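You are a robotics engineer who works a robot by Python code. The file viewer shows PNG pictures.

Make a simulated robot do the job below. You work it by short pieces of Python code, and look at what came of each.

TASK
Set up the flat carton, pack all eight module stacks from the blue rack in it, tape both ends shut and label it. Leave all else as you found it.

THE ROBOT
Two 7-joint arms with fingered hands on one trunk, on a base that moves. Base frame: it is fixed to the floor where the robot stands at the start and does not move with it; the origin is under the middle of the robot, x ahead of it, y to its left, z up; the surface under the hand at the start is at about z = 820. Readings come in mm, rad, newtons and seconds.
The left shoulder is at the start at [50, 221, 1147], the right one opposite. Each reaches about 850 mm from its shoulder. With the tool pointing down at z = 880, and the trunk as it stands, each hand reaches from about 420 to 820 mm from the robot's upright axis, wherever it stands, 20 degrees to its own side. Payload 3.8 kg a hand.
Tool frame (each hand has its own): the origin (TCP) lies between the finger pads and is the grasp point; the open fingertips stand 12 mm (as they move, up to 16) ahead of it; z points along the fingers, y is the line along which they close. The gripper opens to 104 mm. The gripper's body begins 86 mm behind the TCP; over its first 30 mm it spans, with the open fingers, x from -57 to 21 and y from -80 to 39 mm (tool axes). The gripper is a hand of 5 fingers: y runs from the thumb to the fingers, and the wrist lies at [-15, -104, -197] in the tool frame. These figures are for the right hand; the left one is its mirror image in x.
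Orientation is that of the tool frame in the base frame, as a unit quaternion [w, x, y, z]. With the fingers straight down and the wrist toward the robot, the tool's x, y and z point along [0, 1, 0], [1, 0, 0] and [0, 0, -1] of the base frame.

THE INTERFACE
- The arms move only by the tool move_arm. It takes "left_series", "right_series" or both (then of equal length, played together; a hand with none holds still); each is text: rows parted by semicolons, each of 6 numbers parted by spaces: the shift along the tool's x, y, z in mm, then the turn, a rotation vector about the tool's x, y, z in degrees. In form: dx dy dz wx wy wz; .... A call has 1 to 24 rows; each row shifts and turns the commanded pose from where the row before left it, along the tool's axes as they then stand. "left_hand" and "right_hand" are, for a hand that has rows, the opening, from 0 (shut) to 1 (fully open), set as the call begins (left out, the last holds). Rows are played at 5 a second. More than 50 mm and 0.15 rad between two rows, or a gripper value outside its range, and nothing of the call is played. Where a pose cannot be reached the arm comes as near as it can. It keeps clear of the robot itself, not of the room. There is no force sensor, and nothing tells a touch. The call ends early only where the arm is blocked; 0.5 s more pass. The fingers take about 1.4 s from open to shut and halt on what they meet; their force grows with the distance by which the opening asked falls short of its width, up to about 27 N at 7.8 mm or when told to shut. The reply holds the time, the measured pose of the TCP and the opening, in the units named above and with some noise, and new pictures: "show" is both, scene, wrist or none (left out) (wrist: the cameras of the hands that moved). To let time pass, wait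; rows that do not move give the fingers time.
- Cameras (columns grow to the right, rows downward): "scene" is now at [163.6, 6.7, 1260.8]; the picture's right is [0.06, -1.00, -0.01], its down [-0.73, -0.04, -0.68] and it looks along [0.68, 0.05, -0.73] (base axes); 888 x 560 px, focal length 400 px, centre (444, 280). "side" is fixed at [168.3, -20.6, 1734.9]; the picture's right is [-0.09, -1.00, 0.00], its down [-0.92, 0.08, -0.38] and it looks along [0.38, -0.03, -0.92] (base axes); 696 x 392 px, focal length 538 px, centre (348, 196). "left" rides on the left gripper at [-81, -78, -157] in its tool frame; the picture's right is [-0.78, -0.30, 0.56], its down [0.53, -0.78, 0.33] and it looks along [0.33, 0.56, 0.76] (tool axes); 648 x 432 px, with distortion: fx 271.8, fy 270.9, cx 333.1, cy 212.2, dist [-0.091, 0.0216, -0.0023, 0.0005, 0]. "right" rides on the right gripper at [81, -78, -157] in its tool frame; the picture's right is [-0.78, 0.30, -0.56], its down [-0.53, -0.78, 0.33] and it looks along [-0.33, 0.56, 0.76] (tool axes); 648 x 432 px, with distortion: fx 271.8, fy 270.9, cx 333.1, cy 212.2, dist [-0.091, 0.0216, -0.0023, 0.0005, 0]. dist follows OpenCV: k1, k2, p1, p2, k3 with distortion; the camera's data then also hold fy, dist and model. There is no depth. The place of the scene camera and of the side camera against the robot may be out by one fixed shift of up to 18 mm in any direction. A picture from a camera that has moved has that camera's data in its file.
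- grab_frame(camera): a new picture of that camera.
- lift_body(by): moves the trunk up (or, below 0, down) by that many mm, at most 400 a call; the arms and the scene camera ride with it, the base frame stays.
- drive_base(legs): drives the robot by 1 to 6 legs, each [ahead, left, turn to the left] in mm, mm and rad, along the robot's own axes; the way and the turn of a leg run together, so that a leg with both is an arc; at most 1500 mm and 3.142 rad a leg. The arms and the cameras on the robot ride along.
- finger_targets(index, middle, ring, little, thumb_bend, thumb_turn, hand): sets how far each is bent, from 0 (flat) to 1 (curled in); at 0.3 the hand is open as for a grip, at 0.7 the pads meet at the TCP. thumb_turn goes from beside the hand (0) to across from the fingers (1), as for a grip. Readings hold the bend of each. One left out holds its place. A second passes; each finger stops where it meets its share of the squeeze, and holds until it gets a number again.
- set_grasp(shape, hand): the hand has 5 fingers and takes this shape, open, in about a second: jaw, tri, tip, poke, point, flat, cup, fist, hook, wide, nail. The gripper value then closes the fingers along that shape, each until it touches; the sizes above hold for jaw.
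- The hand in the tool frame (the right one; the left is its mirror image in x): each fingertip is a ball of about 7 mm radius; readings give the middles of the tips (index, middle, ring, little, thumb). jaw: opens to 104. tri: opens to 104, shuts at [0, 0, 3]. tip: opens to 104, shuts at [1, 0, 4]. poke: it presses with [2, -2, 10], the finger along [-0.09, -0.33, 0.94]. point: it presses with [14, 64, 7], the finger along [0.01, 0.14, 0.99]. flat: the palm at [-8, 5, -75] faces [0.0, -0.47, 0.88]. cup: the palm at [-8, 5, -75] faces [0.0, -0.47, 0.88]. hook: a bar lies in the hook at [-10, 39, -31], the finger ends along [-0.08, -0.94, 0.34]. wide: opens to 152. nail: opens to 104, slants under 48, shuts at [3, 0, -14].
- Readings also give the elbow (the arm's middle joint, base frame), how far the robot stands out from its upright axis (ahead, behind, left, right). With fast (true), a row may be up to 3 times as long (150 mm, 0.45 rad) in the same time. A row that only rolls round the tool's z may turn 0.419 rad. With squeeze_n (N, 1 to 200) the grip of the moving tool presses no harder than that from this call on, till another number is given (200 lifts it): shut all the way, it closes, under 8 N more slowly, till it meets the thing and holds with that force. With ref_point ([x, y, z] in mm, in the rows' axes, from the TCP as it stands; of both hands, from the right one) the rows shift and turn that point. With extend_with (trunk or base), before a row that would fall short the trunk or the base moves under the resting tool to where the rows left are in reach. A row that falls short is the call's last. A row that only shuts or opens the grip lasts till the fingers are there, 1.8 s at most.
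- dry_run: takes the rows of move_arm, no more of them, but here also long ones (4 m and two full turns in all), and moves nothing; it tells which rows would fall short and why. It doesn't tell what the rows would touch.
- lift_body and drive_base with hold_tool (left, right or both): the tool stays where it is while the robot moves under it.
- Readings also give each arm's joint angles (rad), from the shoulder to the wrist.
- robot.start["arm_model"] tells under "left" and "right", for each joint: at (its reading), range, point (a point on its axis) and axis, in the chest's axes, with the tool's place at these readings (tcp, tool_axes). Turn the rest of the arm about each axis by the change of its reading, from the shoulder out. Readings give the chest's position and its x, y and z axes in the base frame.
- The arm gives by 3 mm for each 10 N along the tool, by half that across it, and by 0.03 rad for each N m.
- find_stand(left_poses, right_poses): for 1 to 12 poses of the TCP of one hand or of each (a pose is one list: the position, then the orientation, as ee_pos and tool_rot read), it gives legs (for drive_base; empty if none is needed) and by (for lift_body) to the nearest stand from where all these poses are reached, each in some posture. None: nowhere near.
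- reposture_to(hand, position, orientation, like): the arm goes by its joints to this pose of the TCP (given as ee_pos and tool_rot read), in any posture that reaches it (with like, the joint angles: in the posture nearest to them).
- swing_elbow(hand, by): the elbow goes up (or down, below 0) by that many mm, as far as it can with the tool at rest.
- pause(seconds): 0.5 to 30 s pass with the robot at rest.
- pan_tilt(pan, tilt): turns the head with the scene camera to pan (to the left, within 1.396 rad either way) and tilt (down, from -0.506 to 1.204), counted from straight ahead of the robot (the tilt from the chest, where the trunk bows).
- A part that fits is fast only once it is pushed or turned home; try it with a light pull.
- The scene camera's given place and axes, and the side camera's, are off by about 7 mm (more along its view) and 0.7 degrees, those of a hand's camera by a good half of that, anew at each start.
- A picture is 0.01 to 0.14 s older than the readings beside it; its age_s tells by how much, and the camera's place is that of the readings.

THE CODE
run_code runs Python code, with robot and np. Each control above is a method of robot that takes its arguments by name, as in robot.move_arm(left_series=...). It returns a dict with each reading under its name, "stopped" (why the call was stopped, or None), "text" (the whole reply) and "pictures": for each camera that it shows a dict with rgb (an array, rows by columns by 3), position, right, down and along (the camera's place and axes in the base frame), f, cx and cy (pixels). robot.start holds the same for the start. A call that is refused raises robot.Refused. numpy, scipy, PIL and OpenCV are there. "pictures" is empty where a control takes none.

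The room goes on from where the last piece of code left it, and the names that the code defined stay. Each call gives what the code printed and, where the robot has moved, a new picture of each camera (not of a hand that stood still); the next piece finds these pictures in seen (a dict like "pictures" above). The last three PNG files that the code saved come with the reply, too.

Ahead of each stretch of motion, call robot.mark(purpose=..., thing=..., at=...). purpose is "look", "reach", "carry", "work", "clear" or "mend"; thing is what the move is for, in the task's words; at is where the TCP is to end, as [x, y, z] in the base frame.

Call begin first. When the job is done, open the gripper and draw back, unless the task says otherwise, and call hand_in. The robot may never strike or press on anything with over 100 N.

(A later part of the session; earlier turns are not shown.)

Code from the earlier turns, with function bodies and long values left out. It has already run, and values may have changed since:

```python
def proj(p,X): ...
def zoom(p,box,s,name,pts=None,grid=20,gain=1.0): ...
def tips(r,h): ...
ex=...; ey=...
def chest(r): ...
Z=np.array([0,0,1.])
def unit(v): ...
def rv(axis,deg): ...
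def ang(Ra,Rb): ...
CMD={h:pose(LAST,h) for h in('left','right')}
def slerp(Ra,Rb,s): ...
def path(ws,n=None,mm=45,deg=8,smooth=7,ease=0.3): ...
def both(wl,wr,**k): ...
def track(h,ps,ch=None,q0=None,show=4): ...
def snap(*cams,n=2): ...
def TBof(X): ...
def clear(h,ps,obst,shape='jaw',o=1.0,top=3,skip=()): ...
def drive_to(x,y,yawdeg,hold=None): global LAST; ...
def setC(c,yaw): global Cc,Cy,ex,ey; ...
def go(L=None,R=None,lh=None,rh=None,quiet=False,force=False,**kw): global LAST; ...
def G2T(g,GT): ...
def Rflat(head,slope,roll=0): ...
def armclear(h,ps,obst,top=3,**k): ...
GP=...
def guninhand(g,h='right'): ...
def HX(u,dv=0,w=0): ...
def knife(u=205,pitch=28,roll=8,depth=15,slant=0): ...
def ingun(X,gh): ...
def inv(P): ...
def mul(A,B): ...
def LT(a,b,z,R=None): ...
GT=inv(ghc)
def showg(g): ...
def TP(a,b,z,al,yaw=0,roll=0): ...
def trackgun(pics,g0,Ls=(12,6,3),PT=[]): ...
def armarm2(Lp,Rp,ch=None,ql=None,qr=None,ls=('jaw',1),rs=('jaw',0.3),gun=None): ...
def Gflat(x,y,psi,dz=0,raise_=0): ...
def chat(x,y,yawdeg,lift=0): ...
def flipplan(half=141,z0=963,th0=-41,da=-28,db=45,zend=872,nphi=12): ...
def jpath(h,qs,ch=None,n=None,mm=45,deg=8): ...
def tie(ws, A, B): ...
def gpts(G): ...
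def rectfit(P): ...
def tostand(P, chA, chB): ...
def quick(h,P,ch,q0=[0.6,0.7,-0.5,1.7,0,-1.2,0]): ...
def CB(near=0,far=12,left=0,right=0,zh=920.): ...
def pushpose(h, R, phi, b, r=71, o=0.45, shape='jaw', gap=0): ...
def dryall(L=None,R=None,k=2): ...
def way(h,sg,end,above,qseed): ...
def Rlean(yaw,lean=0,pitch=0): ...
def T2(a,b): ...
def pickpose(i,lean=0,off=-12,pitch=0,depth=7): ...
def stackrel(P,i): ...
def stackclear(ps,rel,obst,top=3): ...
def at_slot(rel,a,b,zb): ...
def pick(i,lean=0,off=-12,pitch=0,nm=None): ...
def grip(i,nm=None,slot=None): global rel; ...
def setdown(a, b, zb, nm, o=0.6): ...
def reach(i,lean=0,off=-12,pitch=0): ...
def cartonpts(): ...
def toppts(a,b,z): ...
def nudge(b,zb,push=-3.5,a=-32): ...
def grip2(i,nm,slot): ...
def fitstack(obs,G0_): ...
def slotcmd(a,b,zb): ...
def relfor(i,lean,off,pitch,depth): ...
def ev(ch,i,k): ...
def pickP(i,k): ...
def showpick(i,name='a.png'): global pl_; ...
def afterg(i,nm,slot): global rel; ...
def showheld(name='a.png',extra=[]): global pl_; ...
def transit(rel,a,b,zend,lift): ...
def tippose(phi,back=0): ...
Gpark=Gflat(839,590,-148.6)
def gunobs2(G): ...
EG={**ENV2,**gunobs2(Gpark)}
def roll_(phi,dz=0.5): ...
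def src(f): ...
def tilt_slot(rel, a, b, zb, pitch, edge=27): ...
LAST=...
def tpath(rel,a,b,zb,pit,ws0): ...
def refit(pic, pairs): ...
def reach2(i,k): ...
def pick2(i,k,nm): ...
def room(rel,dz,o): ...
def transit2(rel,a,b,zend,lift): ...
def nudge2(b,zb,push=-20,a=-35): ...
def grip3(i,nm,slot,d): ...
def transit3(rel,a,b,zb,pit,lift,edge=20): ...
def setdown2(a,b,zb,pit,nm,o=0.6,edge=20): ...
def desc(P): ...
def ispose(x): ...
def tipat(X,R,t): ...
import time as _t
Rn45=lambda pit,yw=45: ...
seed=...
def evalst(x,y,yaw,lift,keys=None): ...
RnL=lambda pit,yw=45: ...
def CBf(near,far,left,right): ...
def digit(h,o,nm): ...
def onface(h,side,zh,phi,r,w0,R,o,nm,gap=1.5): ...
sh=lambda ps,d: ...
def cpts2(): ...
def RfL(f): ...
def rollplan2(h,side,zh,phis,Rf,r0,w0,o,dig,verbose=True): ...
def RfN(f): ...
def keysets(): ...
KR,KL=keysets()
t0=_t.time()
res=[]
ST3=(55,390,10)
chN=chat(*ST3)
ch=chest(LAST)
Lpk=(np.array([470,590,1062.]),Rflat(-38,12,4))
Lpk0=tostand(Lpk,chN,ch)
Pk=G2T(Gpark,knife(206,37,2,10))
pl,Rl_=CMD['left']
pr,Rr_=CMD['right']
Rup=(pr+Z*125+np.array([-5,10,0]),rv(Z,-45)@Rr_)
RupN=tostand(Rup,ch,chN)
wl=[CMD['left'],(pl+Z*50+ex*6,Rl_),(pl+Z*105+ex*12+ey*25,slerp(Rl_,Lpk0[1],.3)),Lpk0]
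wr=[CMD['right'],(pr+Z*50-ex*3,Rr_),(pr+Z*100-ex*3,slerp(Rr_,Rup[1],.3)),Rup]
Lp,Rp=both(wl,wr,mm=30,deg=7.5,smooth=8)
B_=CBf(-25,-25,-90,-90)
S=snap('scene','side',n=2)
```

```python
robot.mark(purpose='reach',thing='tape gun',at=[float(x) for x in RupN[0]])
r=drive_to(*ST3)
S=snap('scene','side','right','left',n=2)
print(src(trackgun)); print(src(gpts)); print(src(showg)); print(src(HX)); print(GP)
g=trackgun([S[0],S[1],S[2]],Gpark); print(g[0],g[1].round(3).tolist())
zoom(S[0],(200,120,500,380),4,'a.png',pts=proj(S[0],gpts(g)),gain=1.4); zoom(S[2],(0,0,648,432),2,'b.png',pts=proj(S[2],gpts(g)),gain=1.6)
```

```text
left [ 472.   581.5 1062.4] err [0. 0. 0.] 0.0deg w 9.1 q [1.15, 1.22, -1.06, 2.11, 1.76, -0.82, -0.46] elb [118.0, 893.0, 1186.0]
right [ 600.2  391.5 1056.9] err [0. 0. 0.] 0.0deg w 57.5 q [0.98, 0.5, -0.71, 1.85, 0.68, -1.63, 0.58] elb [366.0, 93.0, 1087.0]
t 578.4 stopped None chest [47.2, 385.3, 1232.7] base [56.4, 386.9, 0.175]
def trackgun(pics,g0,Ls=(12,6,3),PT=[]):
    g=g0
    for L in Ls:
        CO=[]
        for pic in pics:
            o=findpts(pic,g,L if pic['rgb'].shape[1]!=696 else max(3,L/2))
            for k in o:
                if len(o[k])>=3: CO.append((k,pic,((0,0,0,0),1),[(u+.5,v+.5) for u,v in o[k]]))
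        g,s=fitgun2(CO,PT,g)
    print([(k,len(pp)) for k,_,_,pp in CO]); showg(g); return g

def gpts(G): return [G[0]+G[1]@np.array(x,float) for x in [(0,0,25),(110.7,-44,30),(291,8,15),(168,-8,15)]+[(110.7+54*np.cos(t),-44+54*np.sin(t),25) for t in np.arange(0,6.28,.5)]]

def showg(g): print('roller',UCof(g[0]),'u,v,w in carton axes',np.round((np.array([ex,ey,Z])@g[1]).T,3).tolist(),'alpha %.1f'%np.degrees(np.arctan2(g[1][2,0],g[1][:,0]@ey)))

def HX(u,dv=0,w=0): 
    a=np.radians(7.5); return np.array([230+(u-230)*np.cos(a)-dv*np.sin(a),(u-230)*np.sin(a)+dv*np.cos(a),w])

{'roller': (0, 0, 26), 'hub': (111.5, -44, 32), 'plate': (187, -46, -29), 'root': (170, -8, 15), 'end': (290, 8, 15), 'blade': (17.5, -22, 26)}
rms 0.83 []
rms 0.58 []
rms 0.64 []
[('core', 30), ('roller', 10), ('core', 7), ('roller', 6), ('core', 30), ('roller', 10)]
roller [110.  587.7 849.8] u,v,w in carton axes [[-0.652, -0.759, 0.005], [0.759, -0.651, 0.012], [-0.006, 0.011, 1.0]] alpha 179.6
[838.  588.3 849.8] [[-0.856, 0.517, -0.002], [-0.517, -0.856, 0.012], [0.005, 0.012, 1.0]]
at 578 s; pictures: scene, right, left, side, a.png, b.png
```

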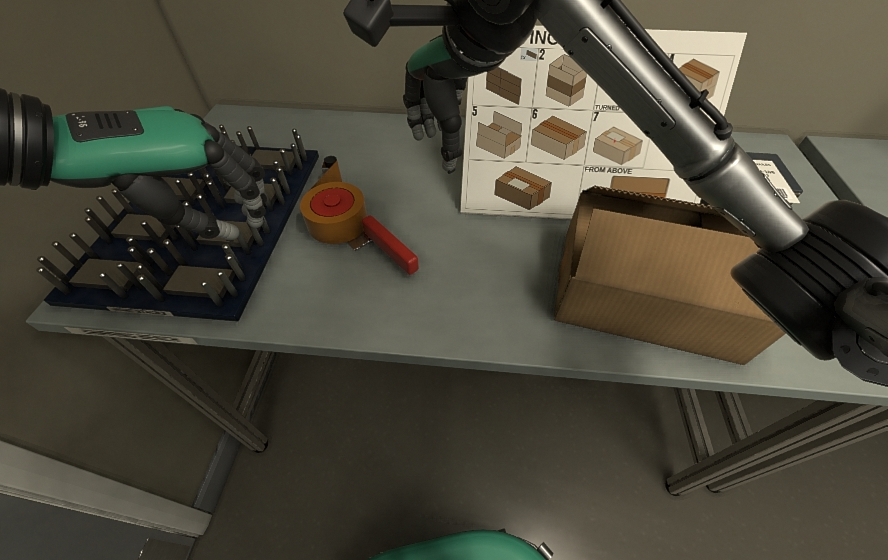

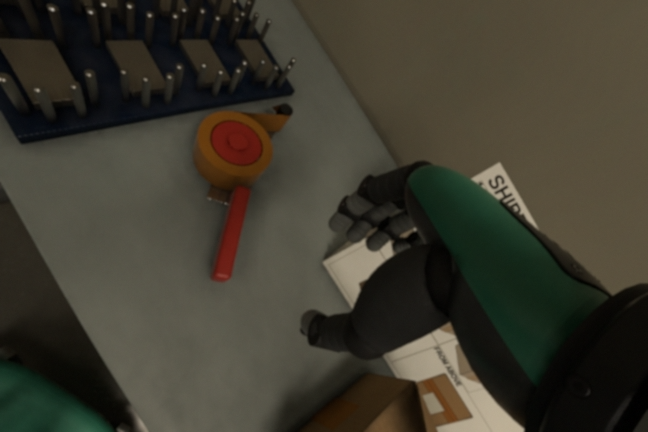

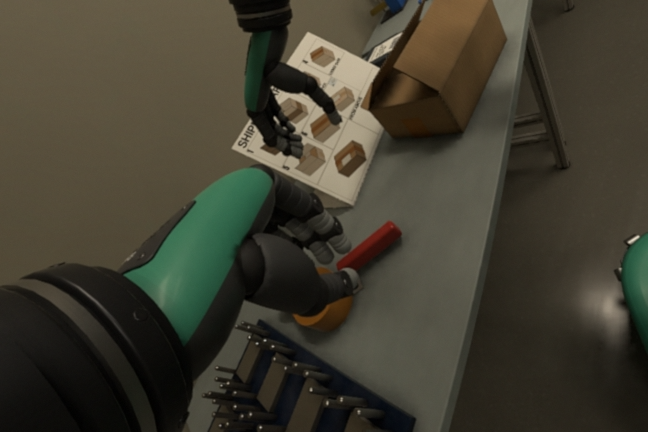

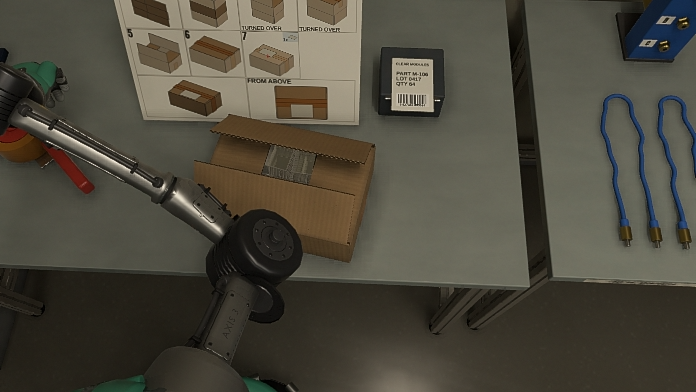

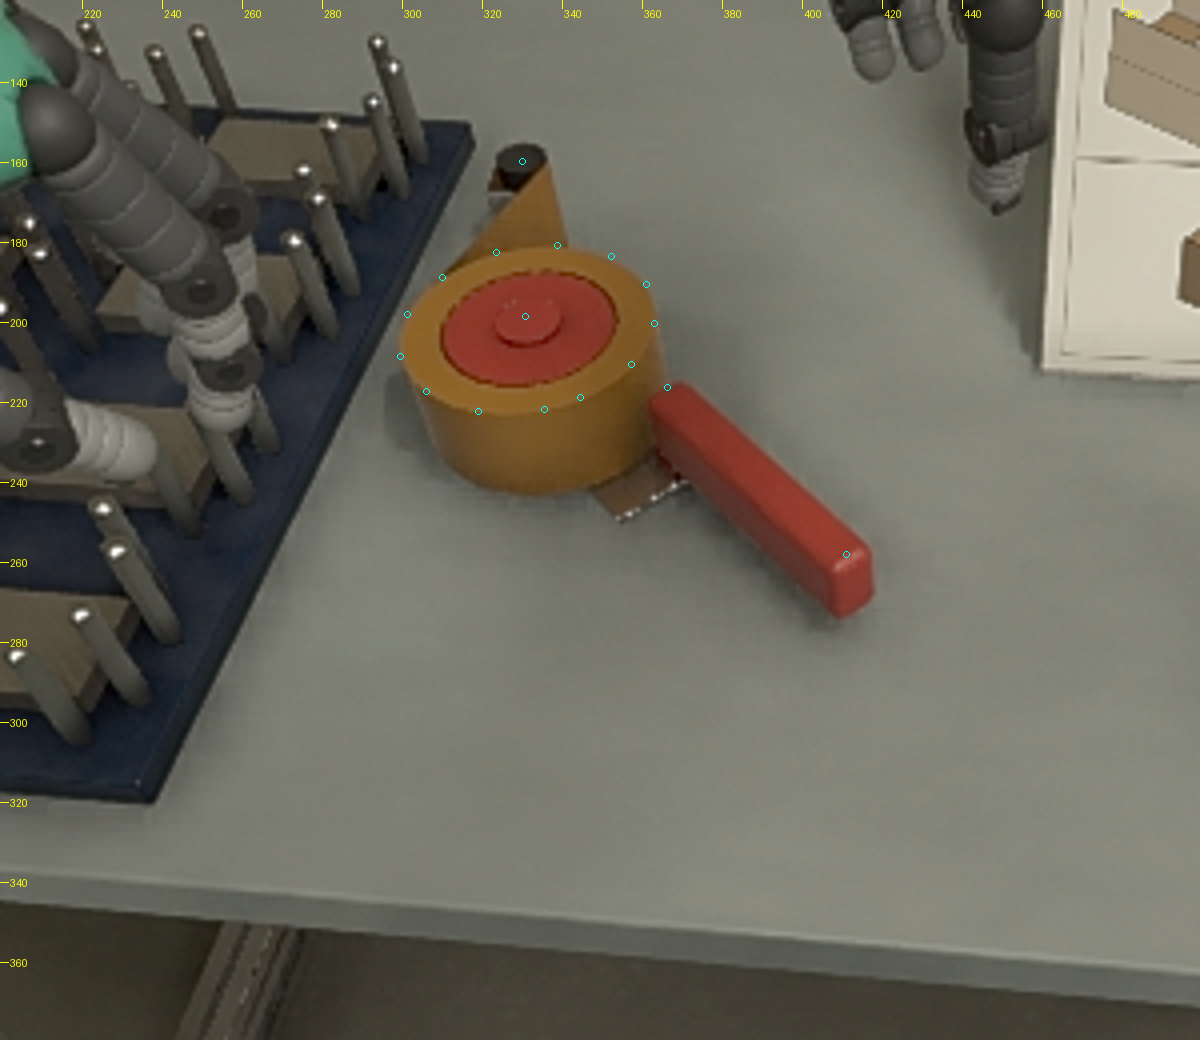

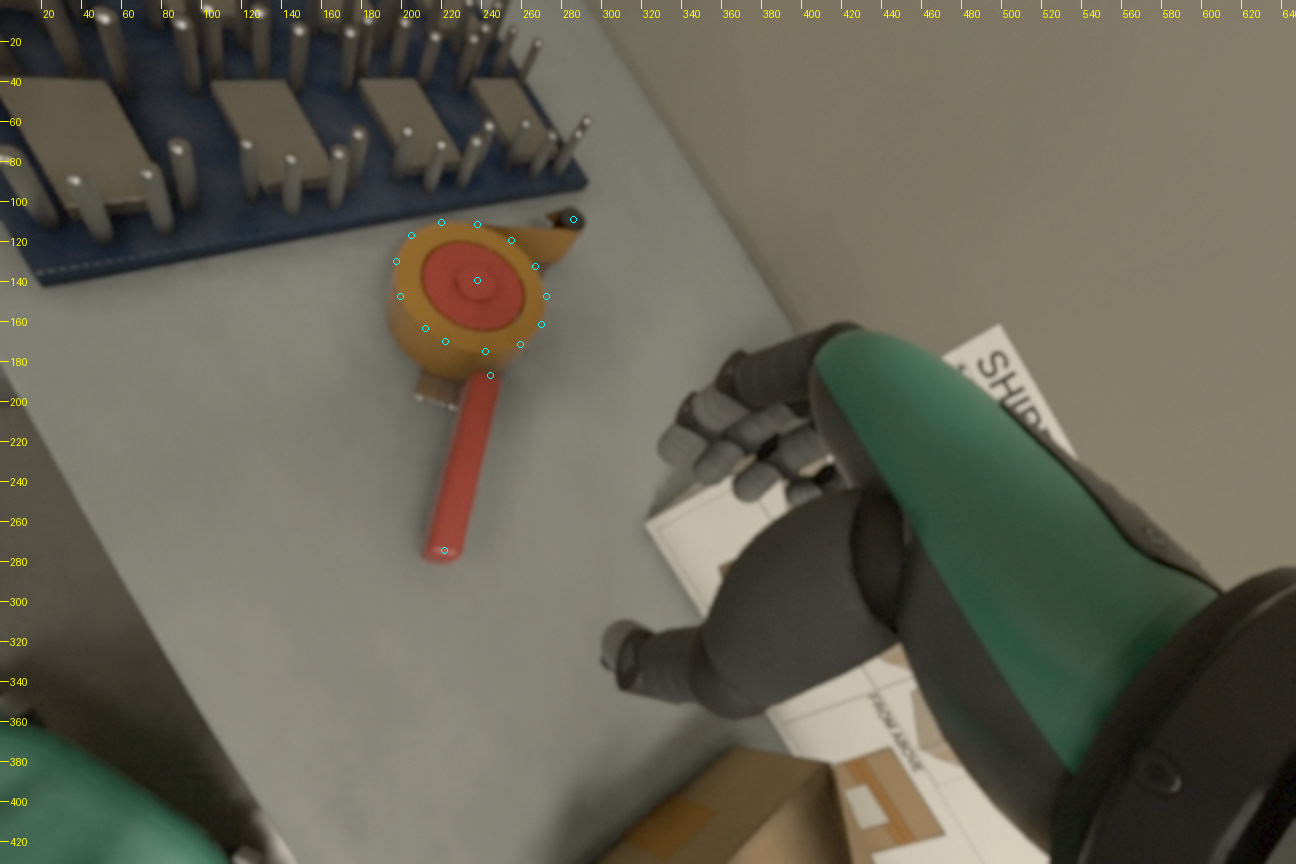

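```python
uu=unit(g[1][:,0]*[1,1,0]); gflat=Gflat(g[0][0],g[0][1],np.degrees(np.arctan2(uu[1],uu[0])))
Pk=G2T(gflat,knife(u=206,pitch=37,roll=2,depth=10)); Pk=(Pk[0]-Pk[1][:,1]*2+Z*0.5,Pk[1]); print(desc(Pk))
Ppre=(Pk[0]+Z*42+uu*10,Pk[1])
p,R=CMD['right']
ps=path([CMD['right'],((p+Ppre[0])/2+Z*12,slerp(R,Pk[1],.65)),Ppre],smooth=15); print(len(ps),track('right',ps+[Pk],show=0)); armclear('right',ps+[Pk],{**CBf(-42,-48,-90,-90),**EG}); armarm2([CMD['left']],ps+[Pk],ls=('flat',1),rs=('flat',1))
robot.mark(purpose='reach',thing='tape gun',at=[float(x) for x in Pk[0]])
LAST=robot.finger_targets(hand='right',index=0.47,middle=0.05,ring=0.05,little=0.05,thumb_bend=0.4,thumb_turn=1.0); print(LAST['right_bend'])
go(R=ps)
print(LAST['right_bend'],LAST['right_fingertips'])
print([(Pk[0]+Pk[1]@np.array(X)).round().tolist() for X in LAST['right_fingertips']])
S=snap('scene','side','right','left',n=2)
g=trackgun([S[0],S[2]],g); print(g[0],g[1].round(3).tolist())
hp=[g[0]+g[1]@HX(u_,dv,15) for u_ in(180,230,285) for dv in(-11,11)]
zoom(S[2],(100,100,548,432),2.8,'b.png',pts=proj(S[2],gpts(g)+hp),gain=1.6)
```

```text
p=[664.0, 489.0, 842.0] y=[0.62, -0.78, 0.03] z=[0.49, 0.35, -0.8]
12 (array([ 0.7,  0. , -0.9,  1.2, -0.4, -1.3,  2.2]), np.float64(0.0023868327226306634), np.float64(0.4021273512959085))
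right arm clear: [((93, 3, 4), 'nearF'), ((93, 3, 5), 'nearW'), ((100, 3, 5), 'rightF')]
arm-arm (-13, 'ring', 'cam', 9)
[0.47, 0.15, 0.13, 0.12, 0.41, 0.98]
left [ 472.2  581.6 1062.5] err [0.2 0.1 0.1] 0.1deg w 9.1 q [1.15, 1.22, -1.06, 2.11, 1.76, -0.82, -0.46] elb [118.0, 893.0, 1186.0]
right [655.7 483.3 885.4] err [ 0.7 -1.   1. ] 0.1deg w 75.3 q [0.65, 0.02, -0.83, 1.36, -0.41, -1.42, 2.08] elb [297.0, 221.0, 998.0]
t 582.6 stopped None chest [47.3, 385.6, 1233.0] base [56.4, 386.9, 0.174]
[0.47, 0.05, 0.05, 0.03, 0.33, 1.0] [[6.1, 36.5, 4.1], [-11.2, 98.8, -12.8], [-32.3, 92.1, -19.6], [-51.1, 73.7, -33.0], [-1.4, -53.2, 1.4]]
[[692.0, 466.0, 844.0], [712.0, 402.0, 849.0], [692.0, 394.0, 842.0], [662.0, 394.0, 841.0], [630.0, 531.0, 839.0]]
rms 1.71 []
rms 0.8 []
rms 0.5 []
[('core', 17), ('roller', 10), ('core', 30), ('roller', 10)]
roller [109.9 588.9 849.8] u,v,w in carton axes [[-0.648, -0.762, -0.01], [0.762, -0.648, -0.0], [-0.006, -0.008, 1.0]] alpha -179.2
[838.3 589.4 849.8] [[-0.853, 0.521, -0.009], [-0.521, -0.854, -0.006], [-0.01, -0.0, 1.0]]
at 583 s; pictures: scene, right, side, b.png
```

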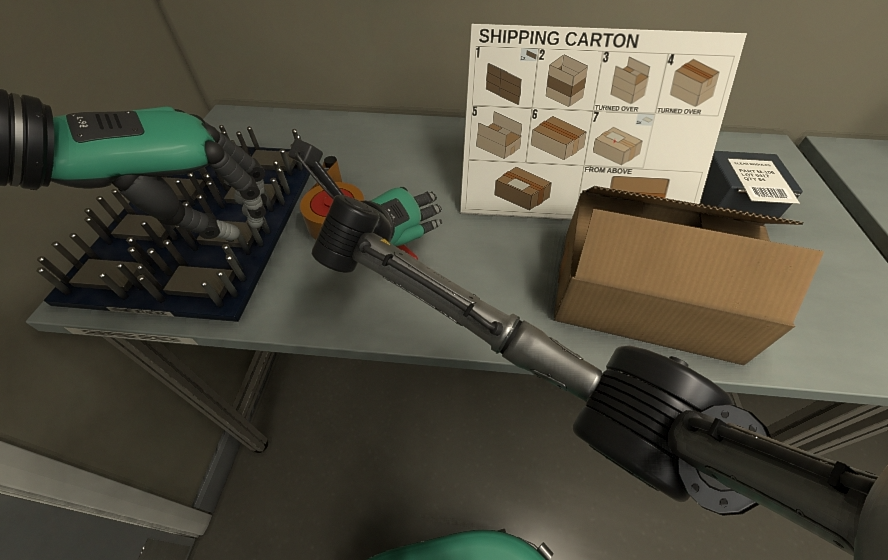

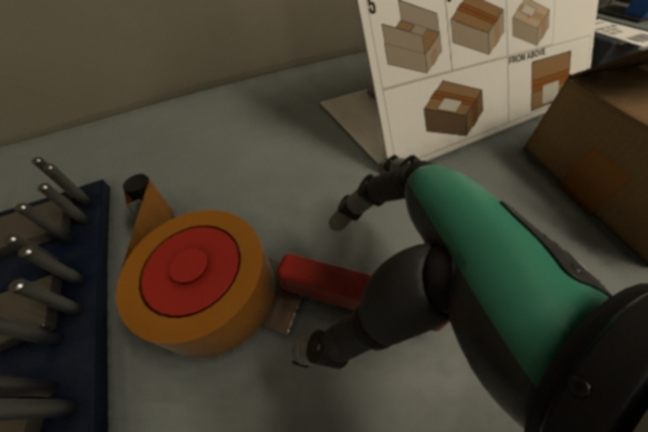

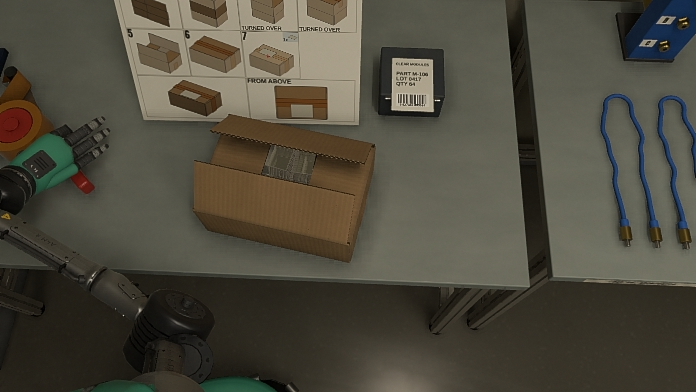

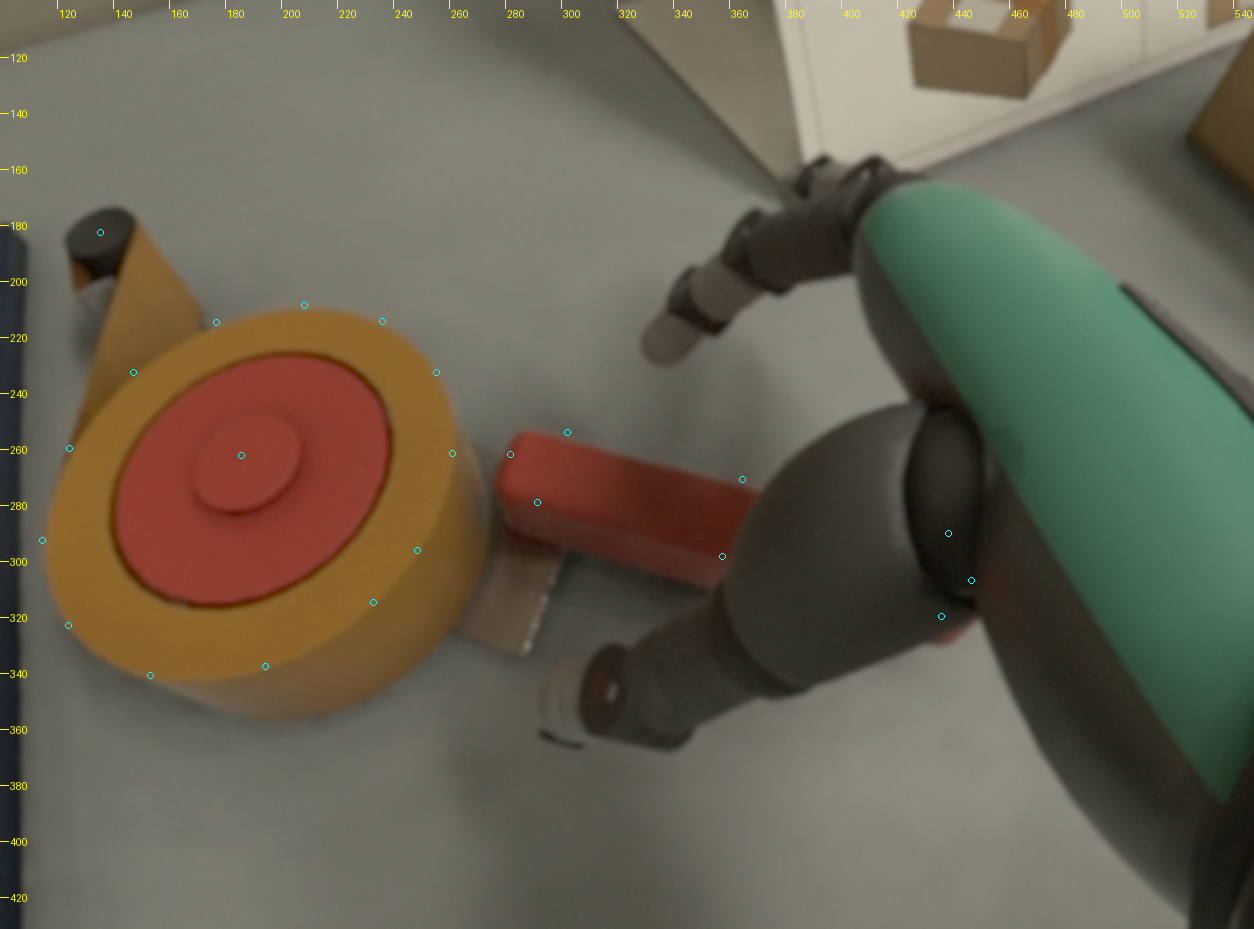

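```python
Pk=(Pk[0]+np.array([-1.0,1.5,-0.5]),Pk[1])
go(R=[(Pk[0]+Z*24+uu*5,Pk[1]),(Pk[0]+Z*9+uu*1,Pk[1]),Pk])
r=robot.finger_targets(index=0.61,thumb_bend=0.7,hand='right'); LAST=r
print(r['right_bend'],r['right_fingertips'],r['right_width']); print(tips(r,'right'))
S=snap('scene','right',n=2)
g=trackgun([S[1]],g); print(g[0],g[1].round(3).tolist())
hp=[g[0]+g[1]@HX(u_,dv,15) for u_ in(180,230,285) for dv in(-11,11)]
zoom(S[1],(60,100,508,432),2.8,'b.png',pts=proj(S[1],gpts(g)+hp),gain=1.6)
```

```text
left [ 472.2  581.8 1062.4] err [0.2 0.3 0. ] 0.1deg w 9.1 q [1.15, 1.22, -1.06, 2.11, 1.76, -0.82, -0.46] elb [122.0, 892.0, 1186.0]
right [663.4 491.8 842.1] err [0.9 0.9 0.2] 0.3deg w 75.3 q [0.66, -0.01, -0.86, 1.2, -0.43, -1.31, 2.17] elb [294.0, 232.0, 1002.0]
t 583.6 stopped None chest [47.4, 385.7, 1232.6] base [56.4, 386.9, 0.174]
[0.63, 0.05, 0.05, 0.04, 0.76, 1.0] [[4.7, 17.1, 4.0], [-11.2, 98.8, -12.8], [-32.3, 92.1, -19.6], [-50.2, 73.3, -32.1], [-2.5, -18.1, 6.1]] 21.5
[[678.  482.7 842. ]
 [711.5 404.9 848.7]
 [691.1 396.7 841.2]
 [662.3 397.7 839.8]
 [652.6 507.1 834.8]]
rms 0.21 []
rms 0.14 []
rms 0.16 []
[('core', 30), ('roller', 10)]
roller [110.1 587.8 850. ] u,v,w in carton axes [[-0.664, -0.748, -0.008], [0.748, -0.664, 0.0], [-0.006, -0.006, 1.0]] alpha -179.4
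[838.1 588.3 850. ] [[-0.864, 0.503, -0.007], [-0.503, -0.864, -0.004], [-0.008, 0.0, 1.0]]
at 585 s; pictures: scene, right, side, b.png
```

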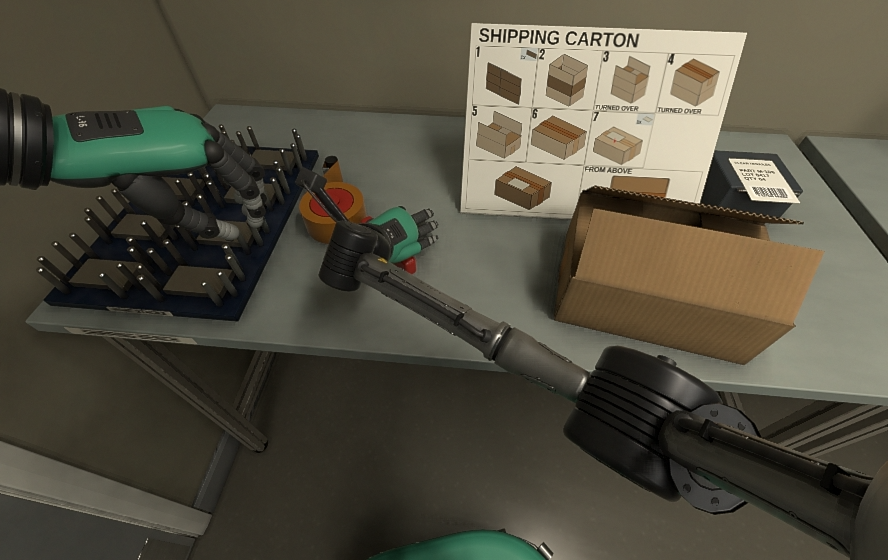

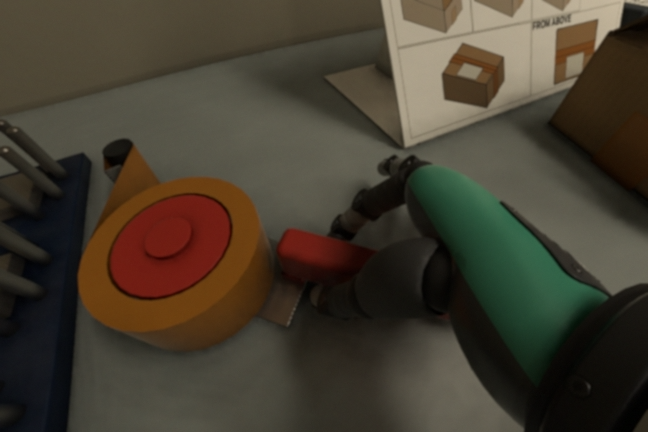

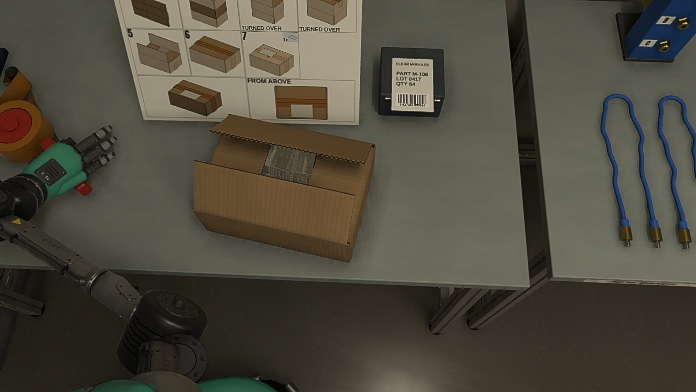

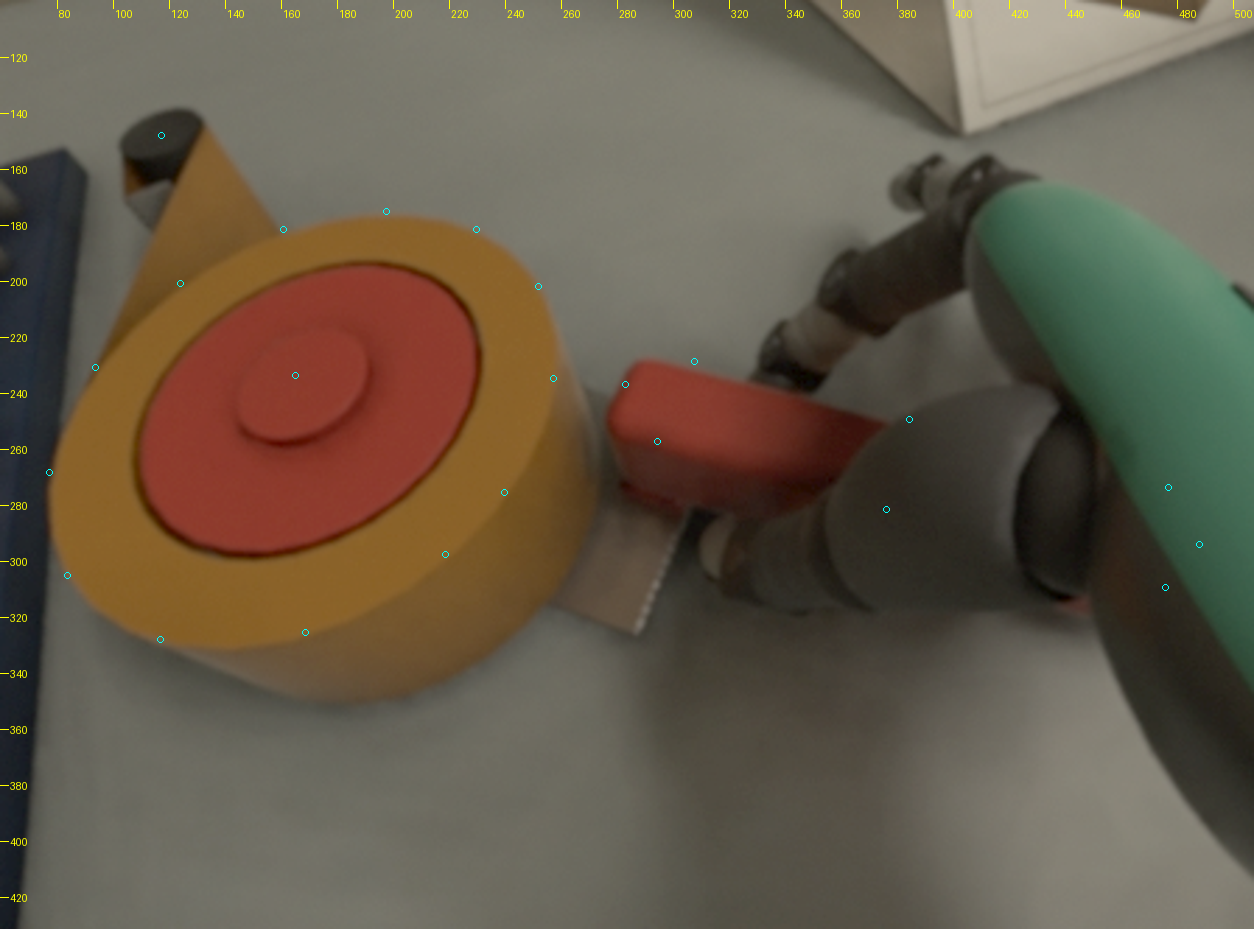

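```python
r=robot.finger_targets(index=0.85,thumb_bend=1.0,hand='right'); LAST=r
print(r['right_bend'],r['right_fingertips'],r['right_width'])
p,R=CMD['right']
robot.mark(purpose='carry',thing='tape gun',at=(p+Z*25).round().tolist())
r=go(R=[(p+Z*5,R),(p+Z*15,R),(p+Z*25,R)],quiet=True)
print(r['right_bend'],r['right_fingertips'],r['right_width'])
S=snap('right',n=2); g=trackgun([S],g); print(g[0],g[1].round(3).tolist()); gh=guninhand(g)
hz=(g[0]+g[1]@HX(260))[2]; print('handle z',hz)
if hz>868:
    r=robot.finger_targets(middle=1.0,ring=1.0,little=1.0,hand='right'); LAST=r
    r=robot.pause(seconds=2.0); LAST=r
    print(r['right_bend'],r['right_fingertips'],r['right_width'])
S=snap('scene','right',n=2)
g=trackgun([S[1]],g); print(g[0],g[1].round(3).tolist()); gh=guninhand(g); print(inv(gh)[0],inv(gh)[1].round(2).tolist())
for X in LAST['right_fingertips']: print(ingun(X,gh))
zoom(S[1],(60,100,508,432),2.8,'b.png',pts=proj(S[1],gpts(g)),gain=1.6)
```

```text
[0.55, 0.05, 0.05, 0.0, 0.77, 1.0] [[7.4, 24.8, 5.0], [-11.2, 98.8, -12.8], [-32.3, 92.1, -19.6], [-51.4, 77.3, -37.6], [-0.3, -6.1, 2.4]] 16.3
[0.55, 0.05, 0.05, 0.0, 0.77, 1.0] [[6.0, 25.5, 5.2], [-11.2, 98.8, -12.8], [-32.3, 92.1, -19.6], [-51.4, 77.3, -37.6], [-2.2, -5.1, 2.0]] 16.3
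rms 0.56 []
rms 0.41 []
rms 0.24 []
[('core', 30), ('roller', 10)]
roller [108.7 590.1 872.3] u,v,w in carton axes [[-0.616, -0.788, 0.012], [0.788, -0.615, 0.032], [-0.018, 0.03, 0.999]] alpha 179.1
[837.5 591.  872.3] [[-0.831, 0.556, -0.008], [-0.556, -0.83, 0.034], [0.012, 0.032, 0.999]]
handle z 875.6731074077547
[0.56, 0.56, 0.66, 0.08, 0.74, 1.0] [[7.0, 24.0, 4.7], [-11.6, 22.6, 6.7], [-28.3, 14.2, 0.0], [-51.2, 70.9, -30.1], [0.0, -7.1, 3.0]] 16.4
rms 0.14 []
rms 0.22 []
rms 0.18 []
[('core', 30), ('roller', 10)]
roller [120.2 582.2 864.5] u,v,w in carton axes [[-0.68, -0.731, 0.053], [0.733, -0.679, 0.039], [0.008, 0.065, 0.998]] alpha 175.8
[846.1 579.8 864.5] [[-0.874, 0.485, 0.028], [-0.482, -0.874, 0.06], [0.053, 0.039, 0.998]]
[202.3 -11.9  -7.2] [[-0.75, -0.17, -0.64], [-0.13, 0.99, -0.11], [0.64, -0.0, -0.76]]
[191.7  15.4  -6.3]
[204.6  14.5 -19.8]
[222.    6.8 -25.4]
[256.7  64.9 -17.2]
[199.3 -15.4  -9.5]
at 592 s; pictures: scene, right, side, b.png
```

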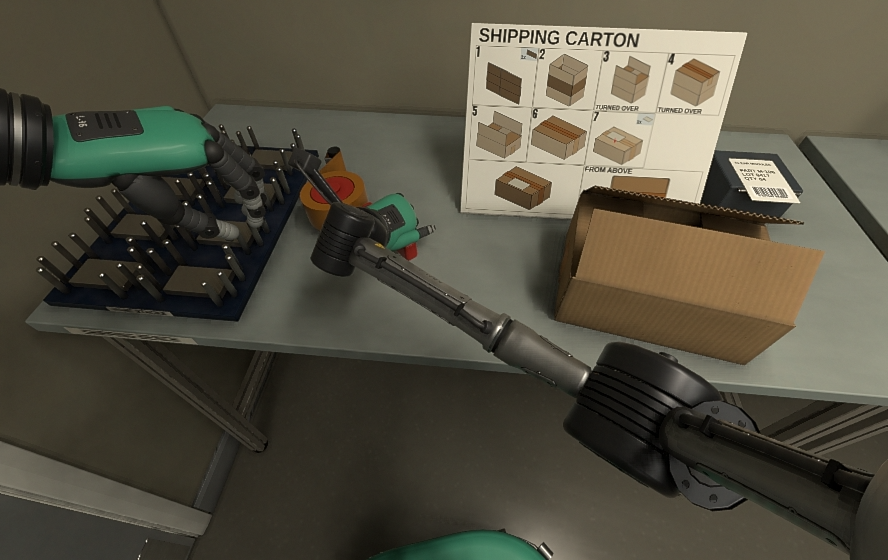

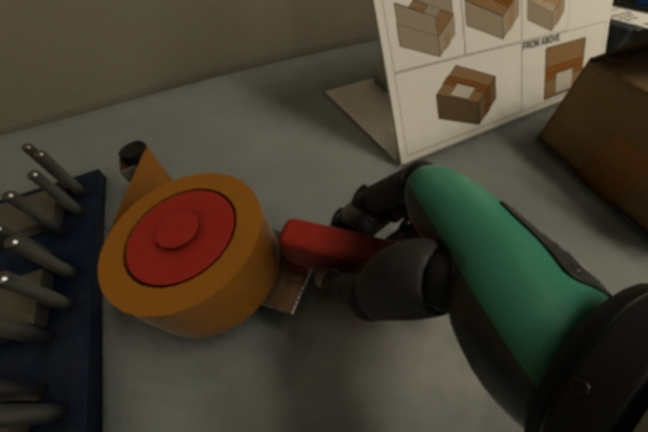

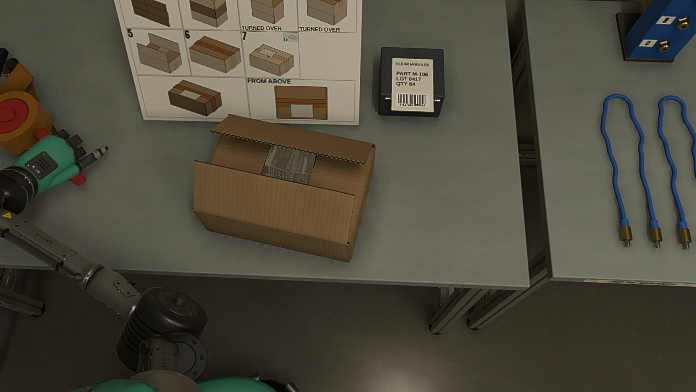

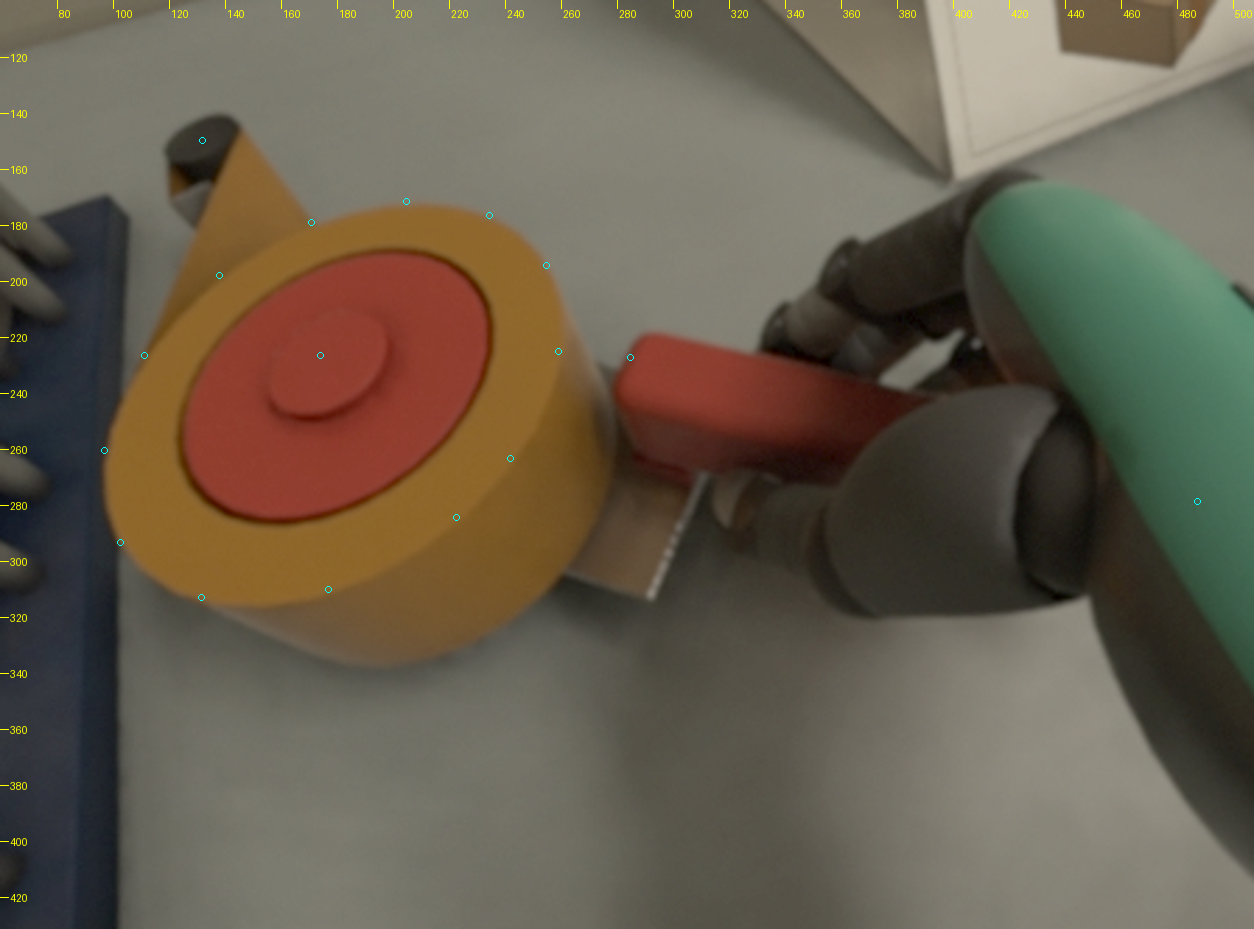

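```python
r=robot.finger_targets(little=1.0,hand='right'); LAST=r; print(r['right_bend'],r['right_fingertips'])
if r['right_bend'][3]>0.15:
    r=robot.pause(seconds=1.5); LAST=r; print(r['right_bend'],r['right_fingertips'])
S=snap('scene','right','left',n=2)
g=trackgun([S[1]],g); print(g[0],g[1].round(3).tolist()); gh=guninhand(g); print(inv(gh)[0],inv(gh)[1].round(2).tolist())
for X in LAST['right_fingertips']: print(ingun(X,gh))
print(tips(LAST,'right'))
zoom(S[2],(280,120,560,380),4,'b.png',gain=1.8)
```

```text
[0.56, 0.56, 0.66, 0.15, 0.74, 1.0] [[7.0, 24.0, 4.7], [-11.6, 22.6, 6.7], [-28.3, 14.2, 0.0], [-50.5, 66.5, -26.2], [0.0, -7.1, 3.0]]
rms 0.22 []
rms 0.18 []
rms 0.18 []
[('core', 30), ('roller', 10)]
roller [121.3 581.5 865. ] u,v,w in carton axes [[-0.682, -0.73, 0.046], [0.731, -0.68, 0.048], [-0.003, 0.066, 0.998]] alpha 176.4
[846.8 578.8 865. ] [[-0.876, 0.482, 0.018], [-0.48, -0.875, 0.064], [0.046, 0.048, 0.998]]
[202.6 -12.1  -5.9] [[-0.75, -0.17, -0.64], [-0.13, 0.99, -0.11], [0.65, -0.0, -0.76]]
[191.9  15.2  -5.1]
[204.8  14.3 -18.6]
[222.2   6.6 -24.3]
[253.9  60.2 -18.9]
[199.6 -15.6  -8.2]
[[685.  478.2 869.2]
 [673.8 470.5 856.3]
 [655.2 466.1 851.3]
 [661.5 404.5 860.5]
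 [660.5 498.3 865.3]]
at 593 s; pictures: scene, side, b.png
```

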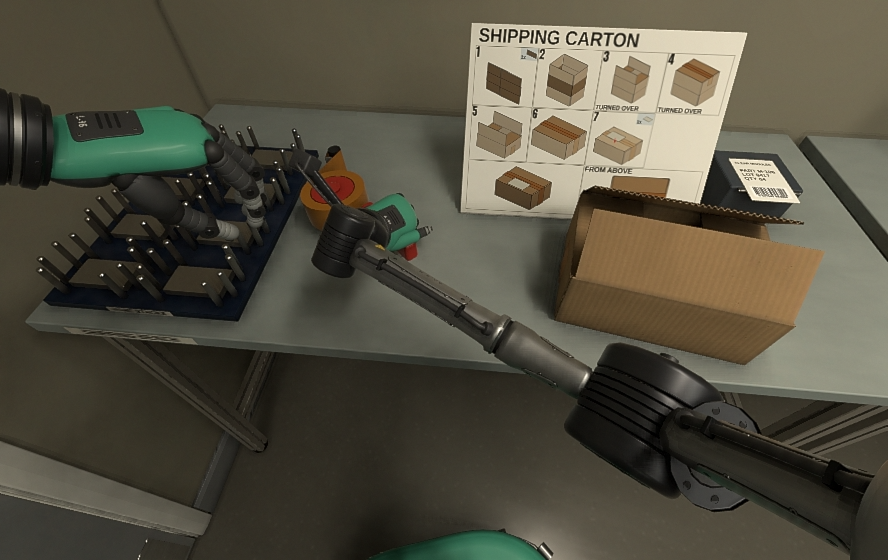

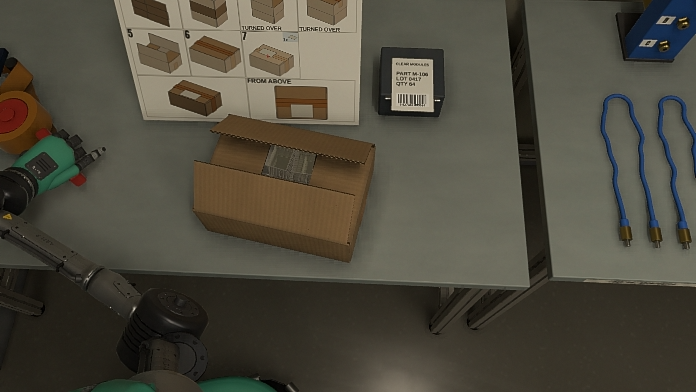

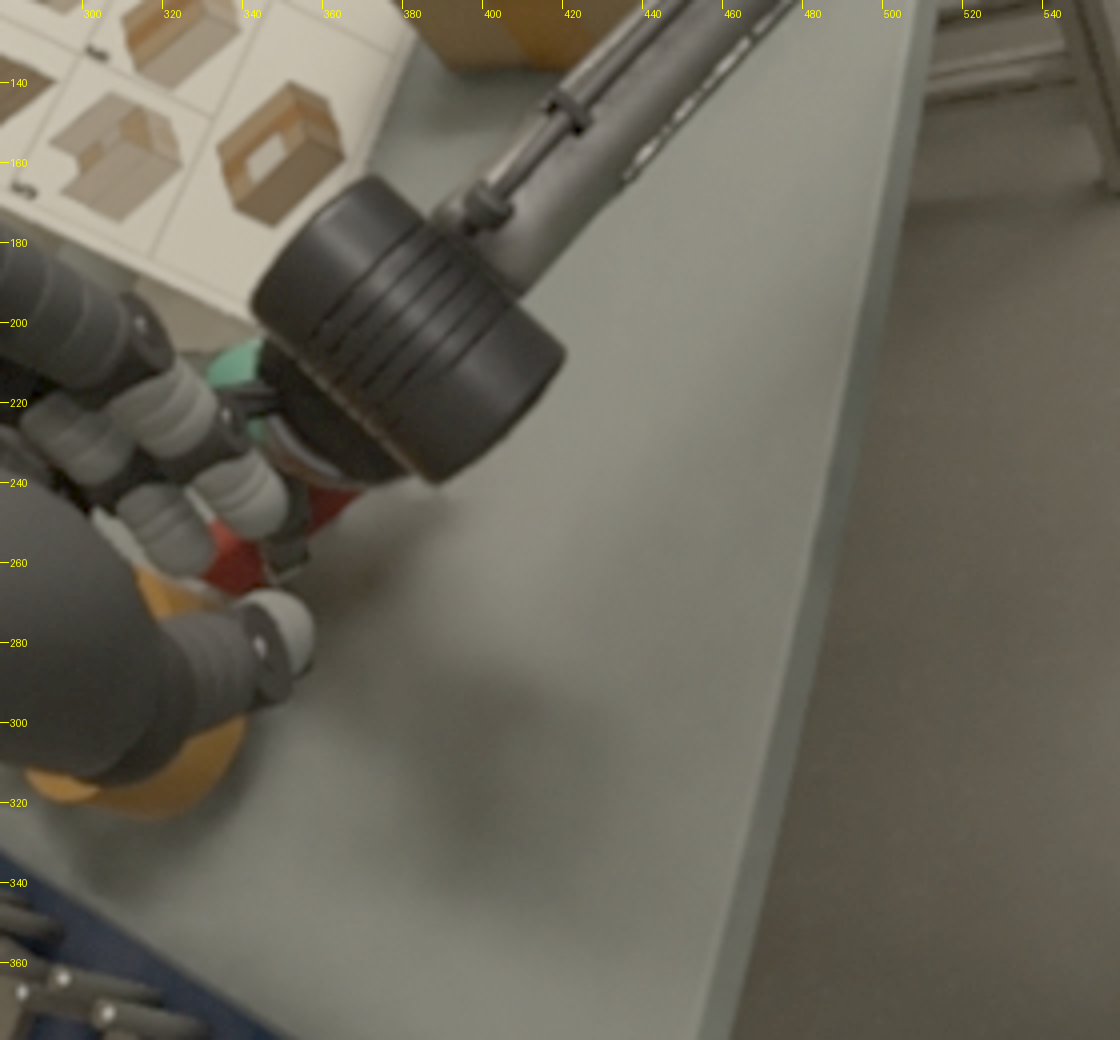

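```python
GT=inv(gh); EG2={k:v for k,v in EG.items() if not k.startswith('gun')}
BXo={**CBf(-42,-48,-90,-90),**EG2}
P0=CMD['right']; Ps_=TP(0,-178,892,150); print(desc(Ps_),ang(P0[1],Ps_[1]))
sl=lambda f:slerp(P0[1],Ps_[1],f)
def viaG(roller,f):
    R=sl(f); return (np.array(roller,float)-R@gh[0],R)
for f in (0,.2,.4,.6,.8,1): G=mul((np.zeros(3),sl(f)),gh); print(f,G[1][:,0].round(2),G[1][:,2].round(2),G[0].round())
```

```text
p=[443.0, -279.0, 983.0] y=[0.2, 0.61, 0.77] z=[0.88, 0.23, -0.42] 108.70612288319126
0 [-0.9 -0.5  0.1] [0.  0.1 1. ] [183.  87.  -4.]
0.2 [-0.8 -0.6  0. ] [-0.2  0.3  0.9] [162. 123.   1.]
0.4 [-0.6 -0.8  0.1] [-0.4  0.5  0.8] [134. 153.  -7.]
0.6 [-0.5 -0.8  0.2] [-0.7  0.5  0.5] [103. 173. -27.]
0.8 [-0.4 -0.9  0.3] [-0.8  0.5  0.3] [ 74. 180. -56.]
1 [-0.3 -0.8  0.5] [-0.9  0.3  0. ] [ 51. 174. -91.]
at 593 s; pictures: none, as the robot has not moved
```

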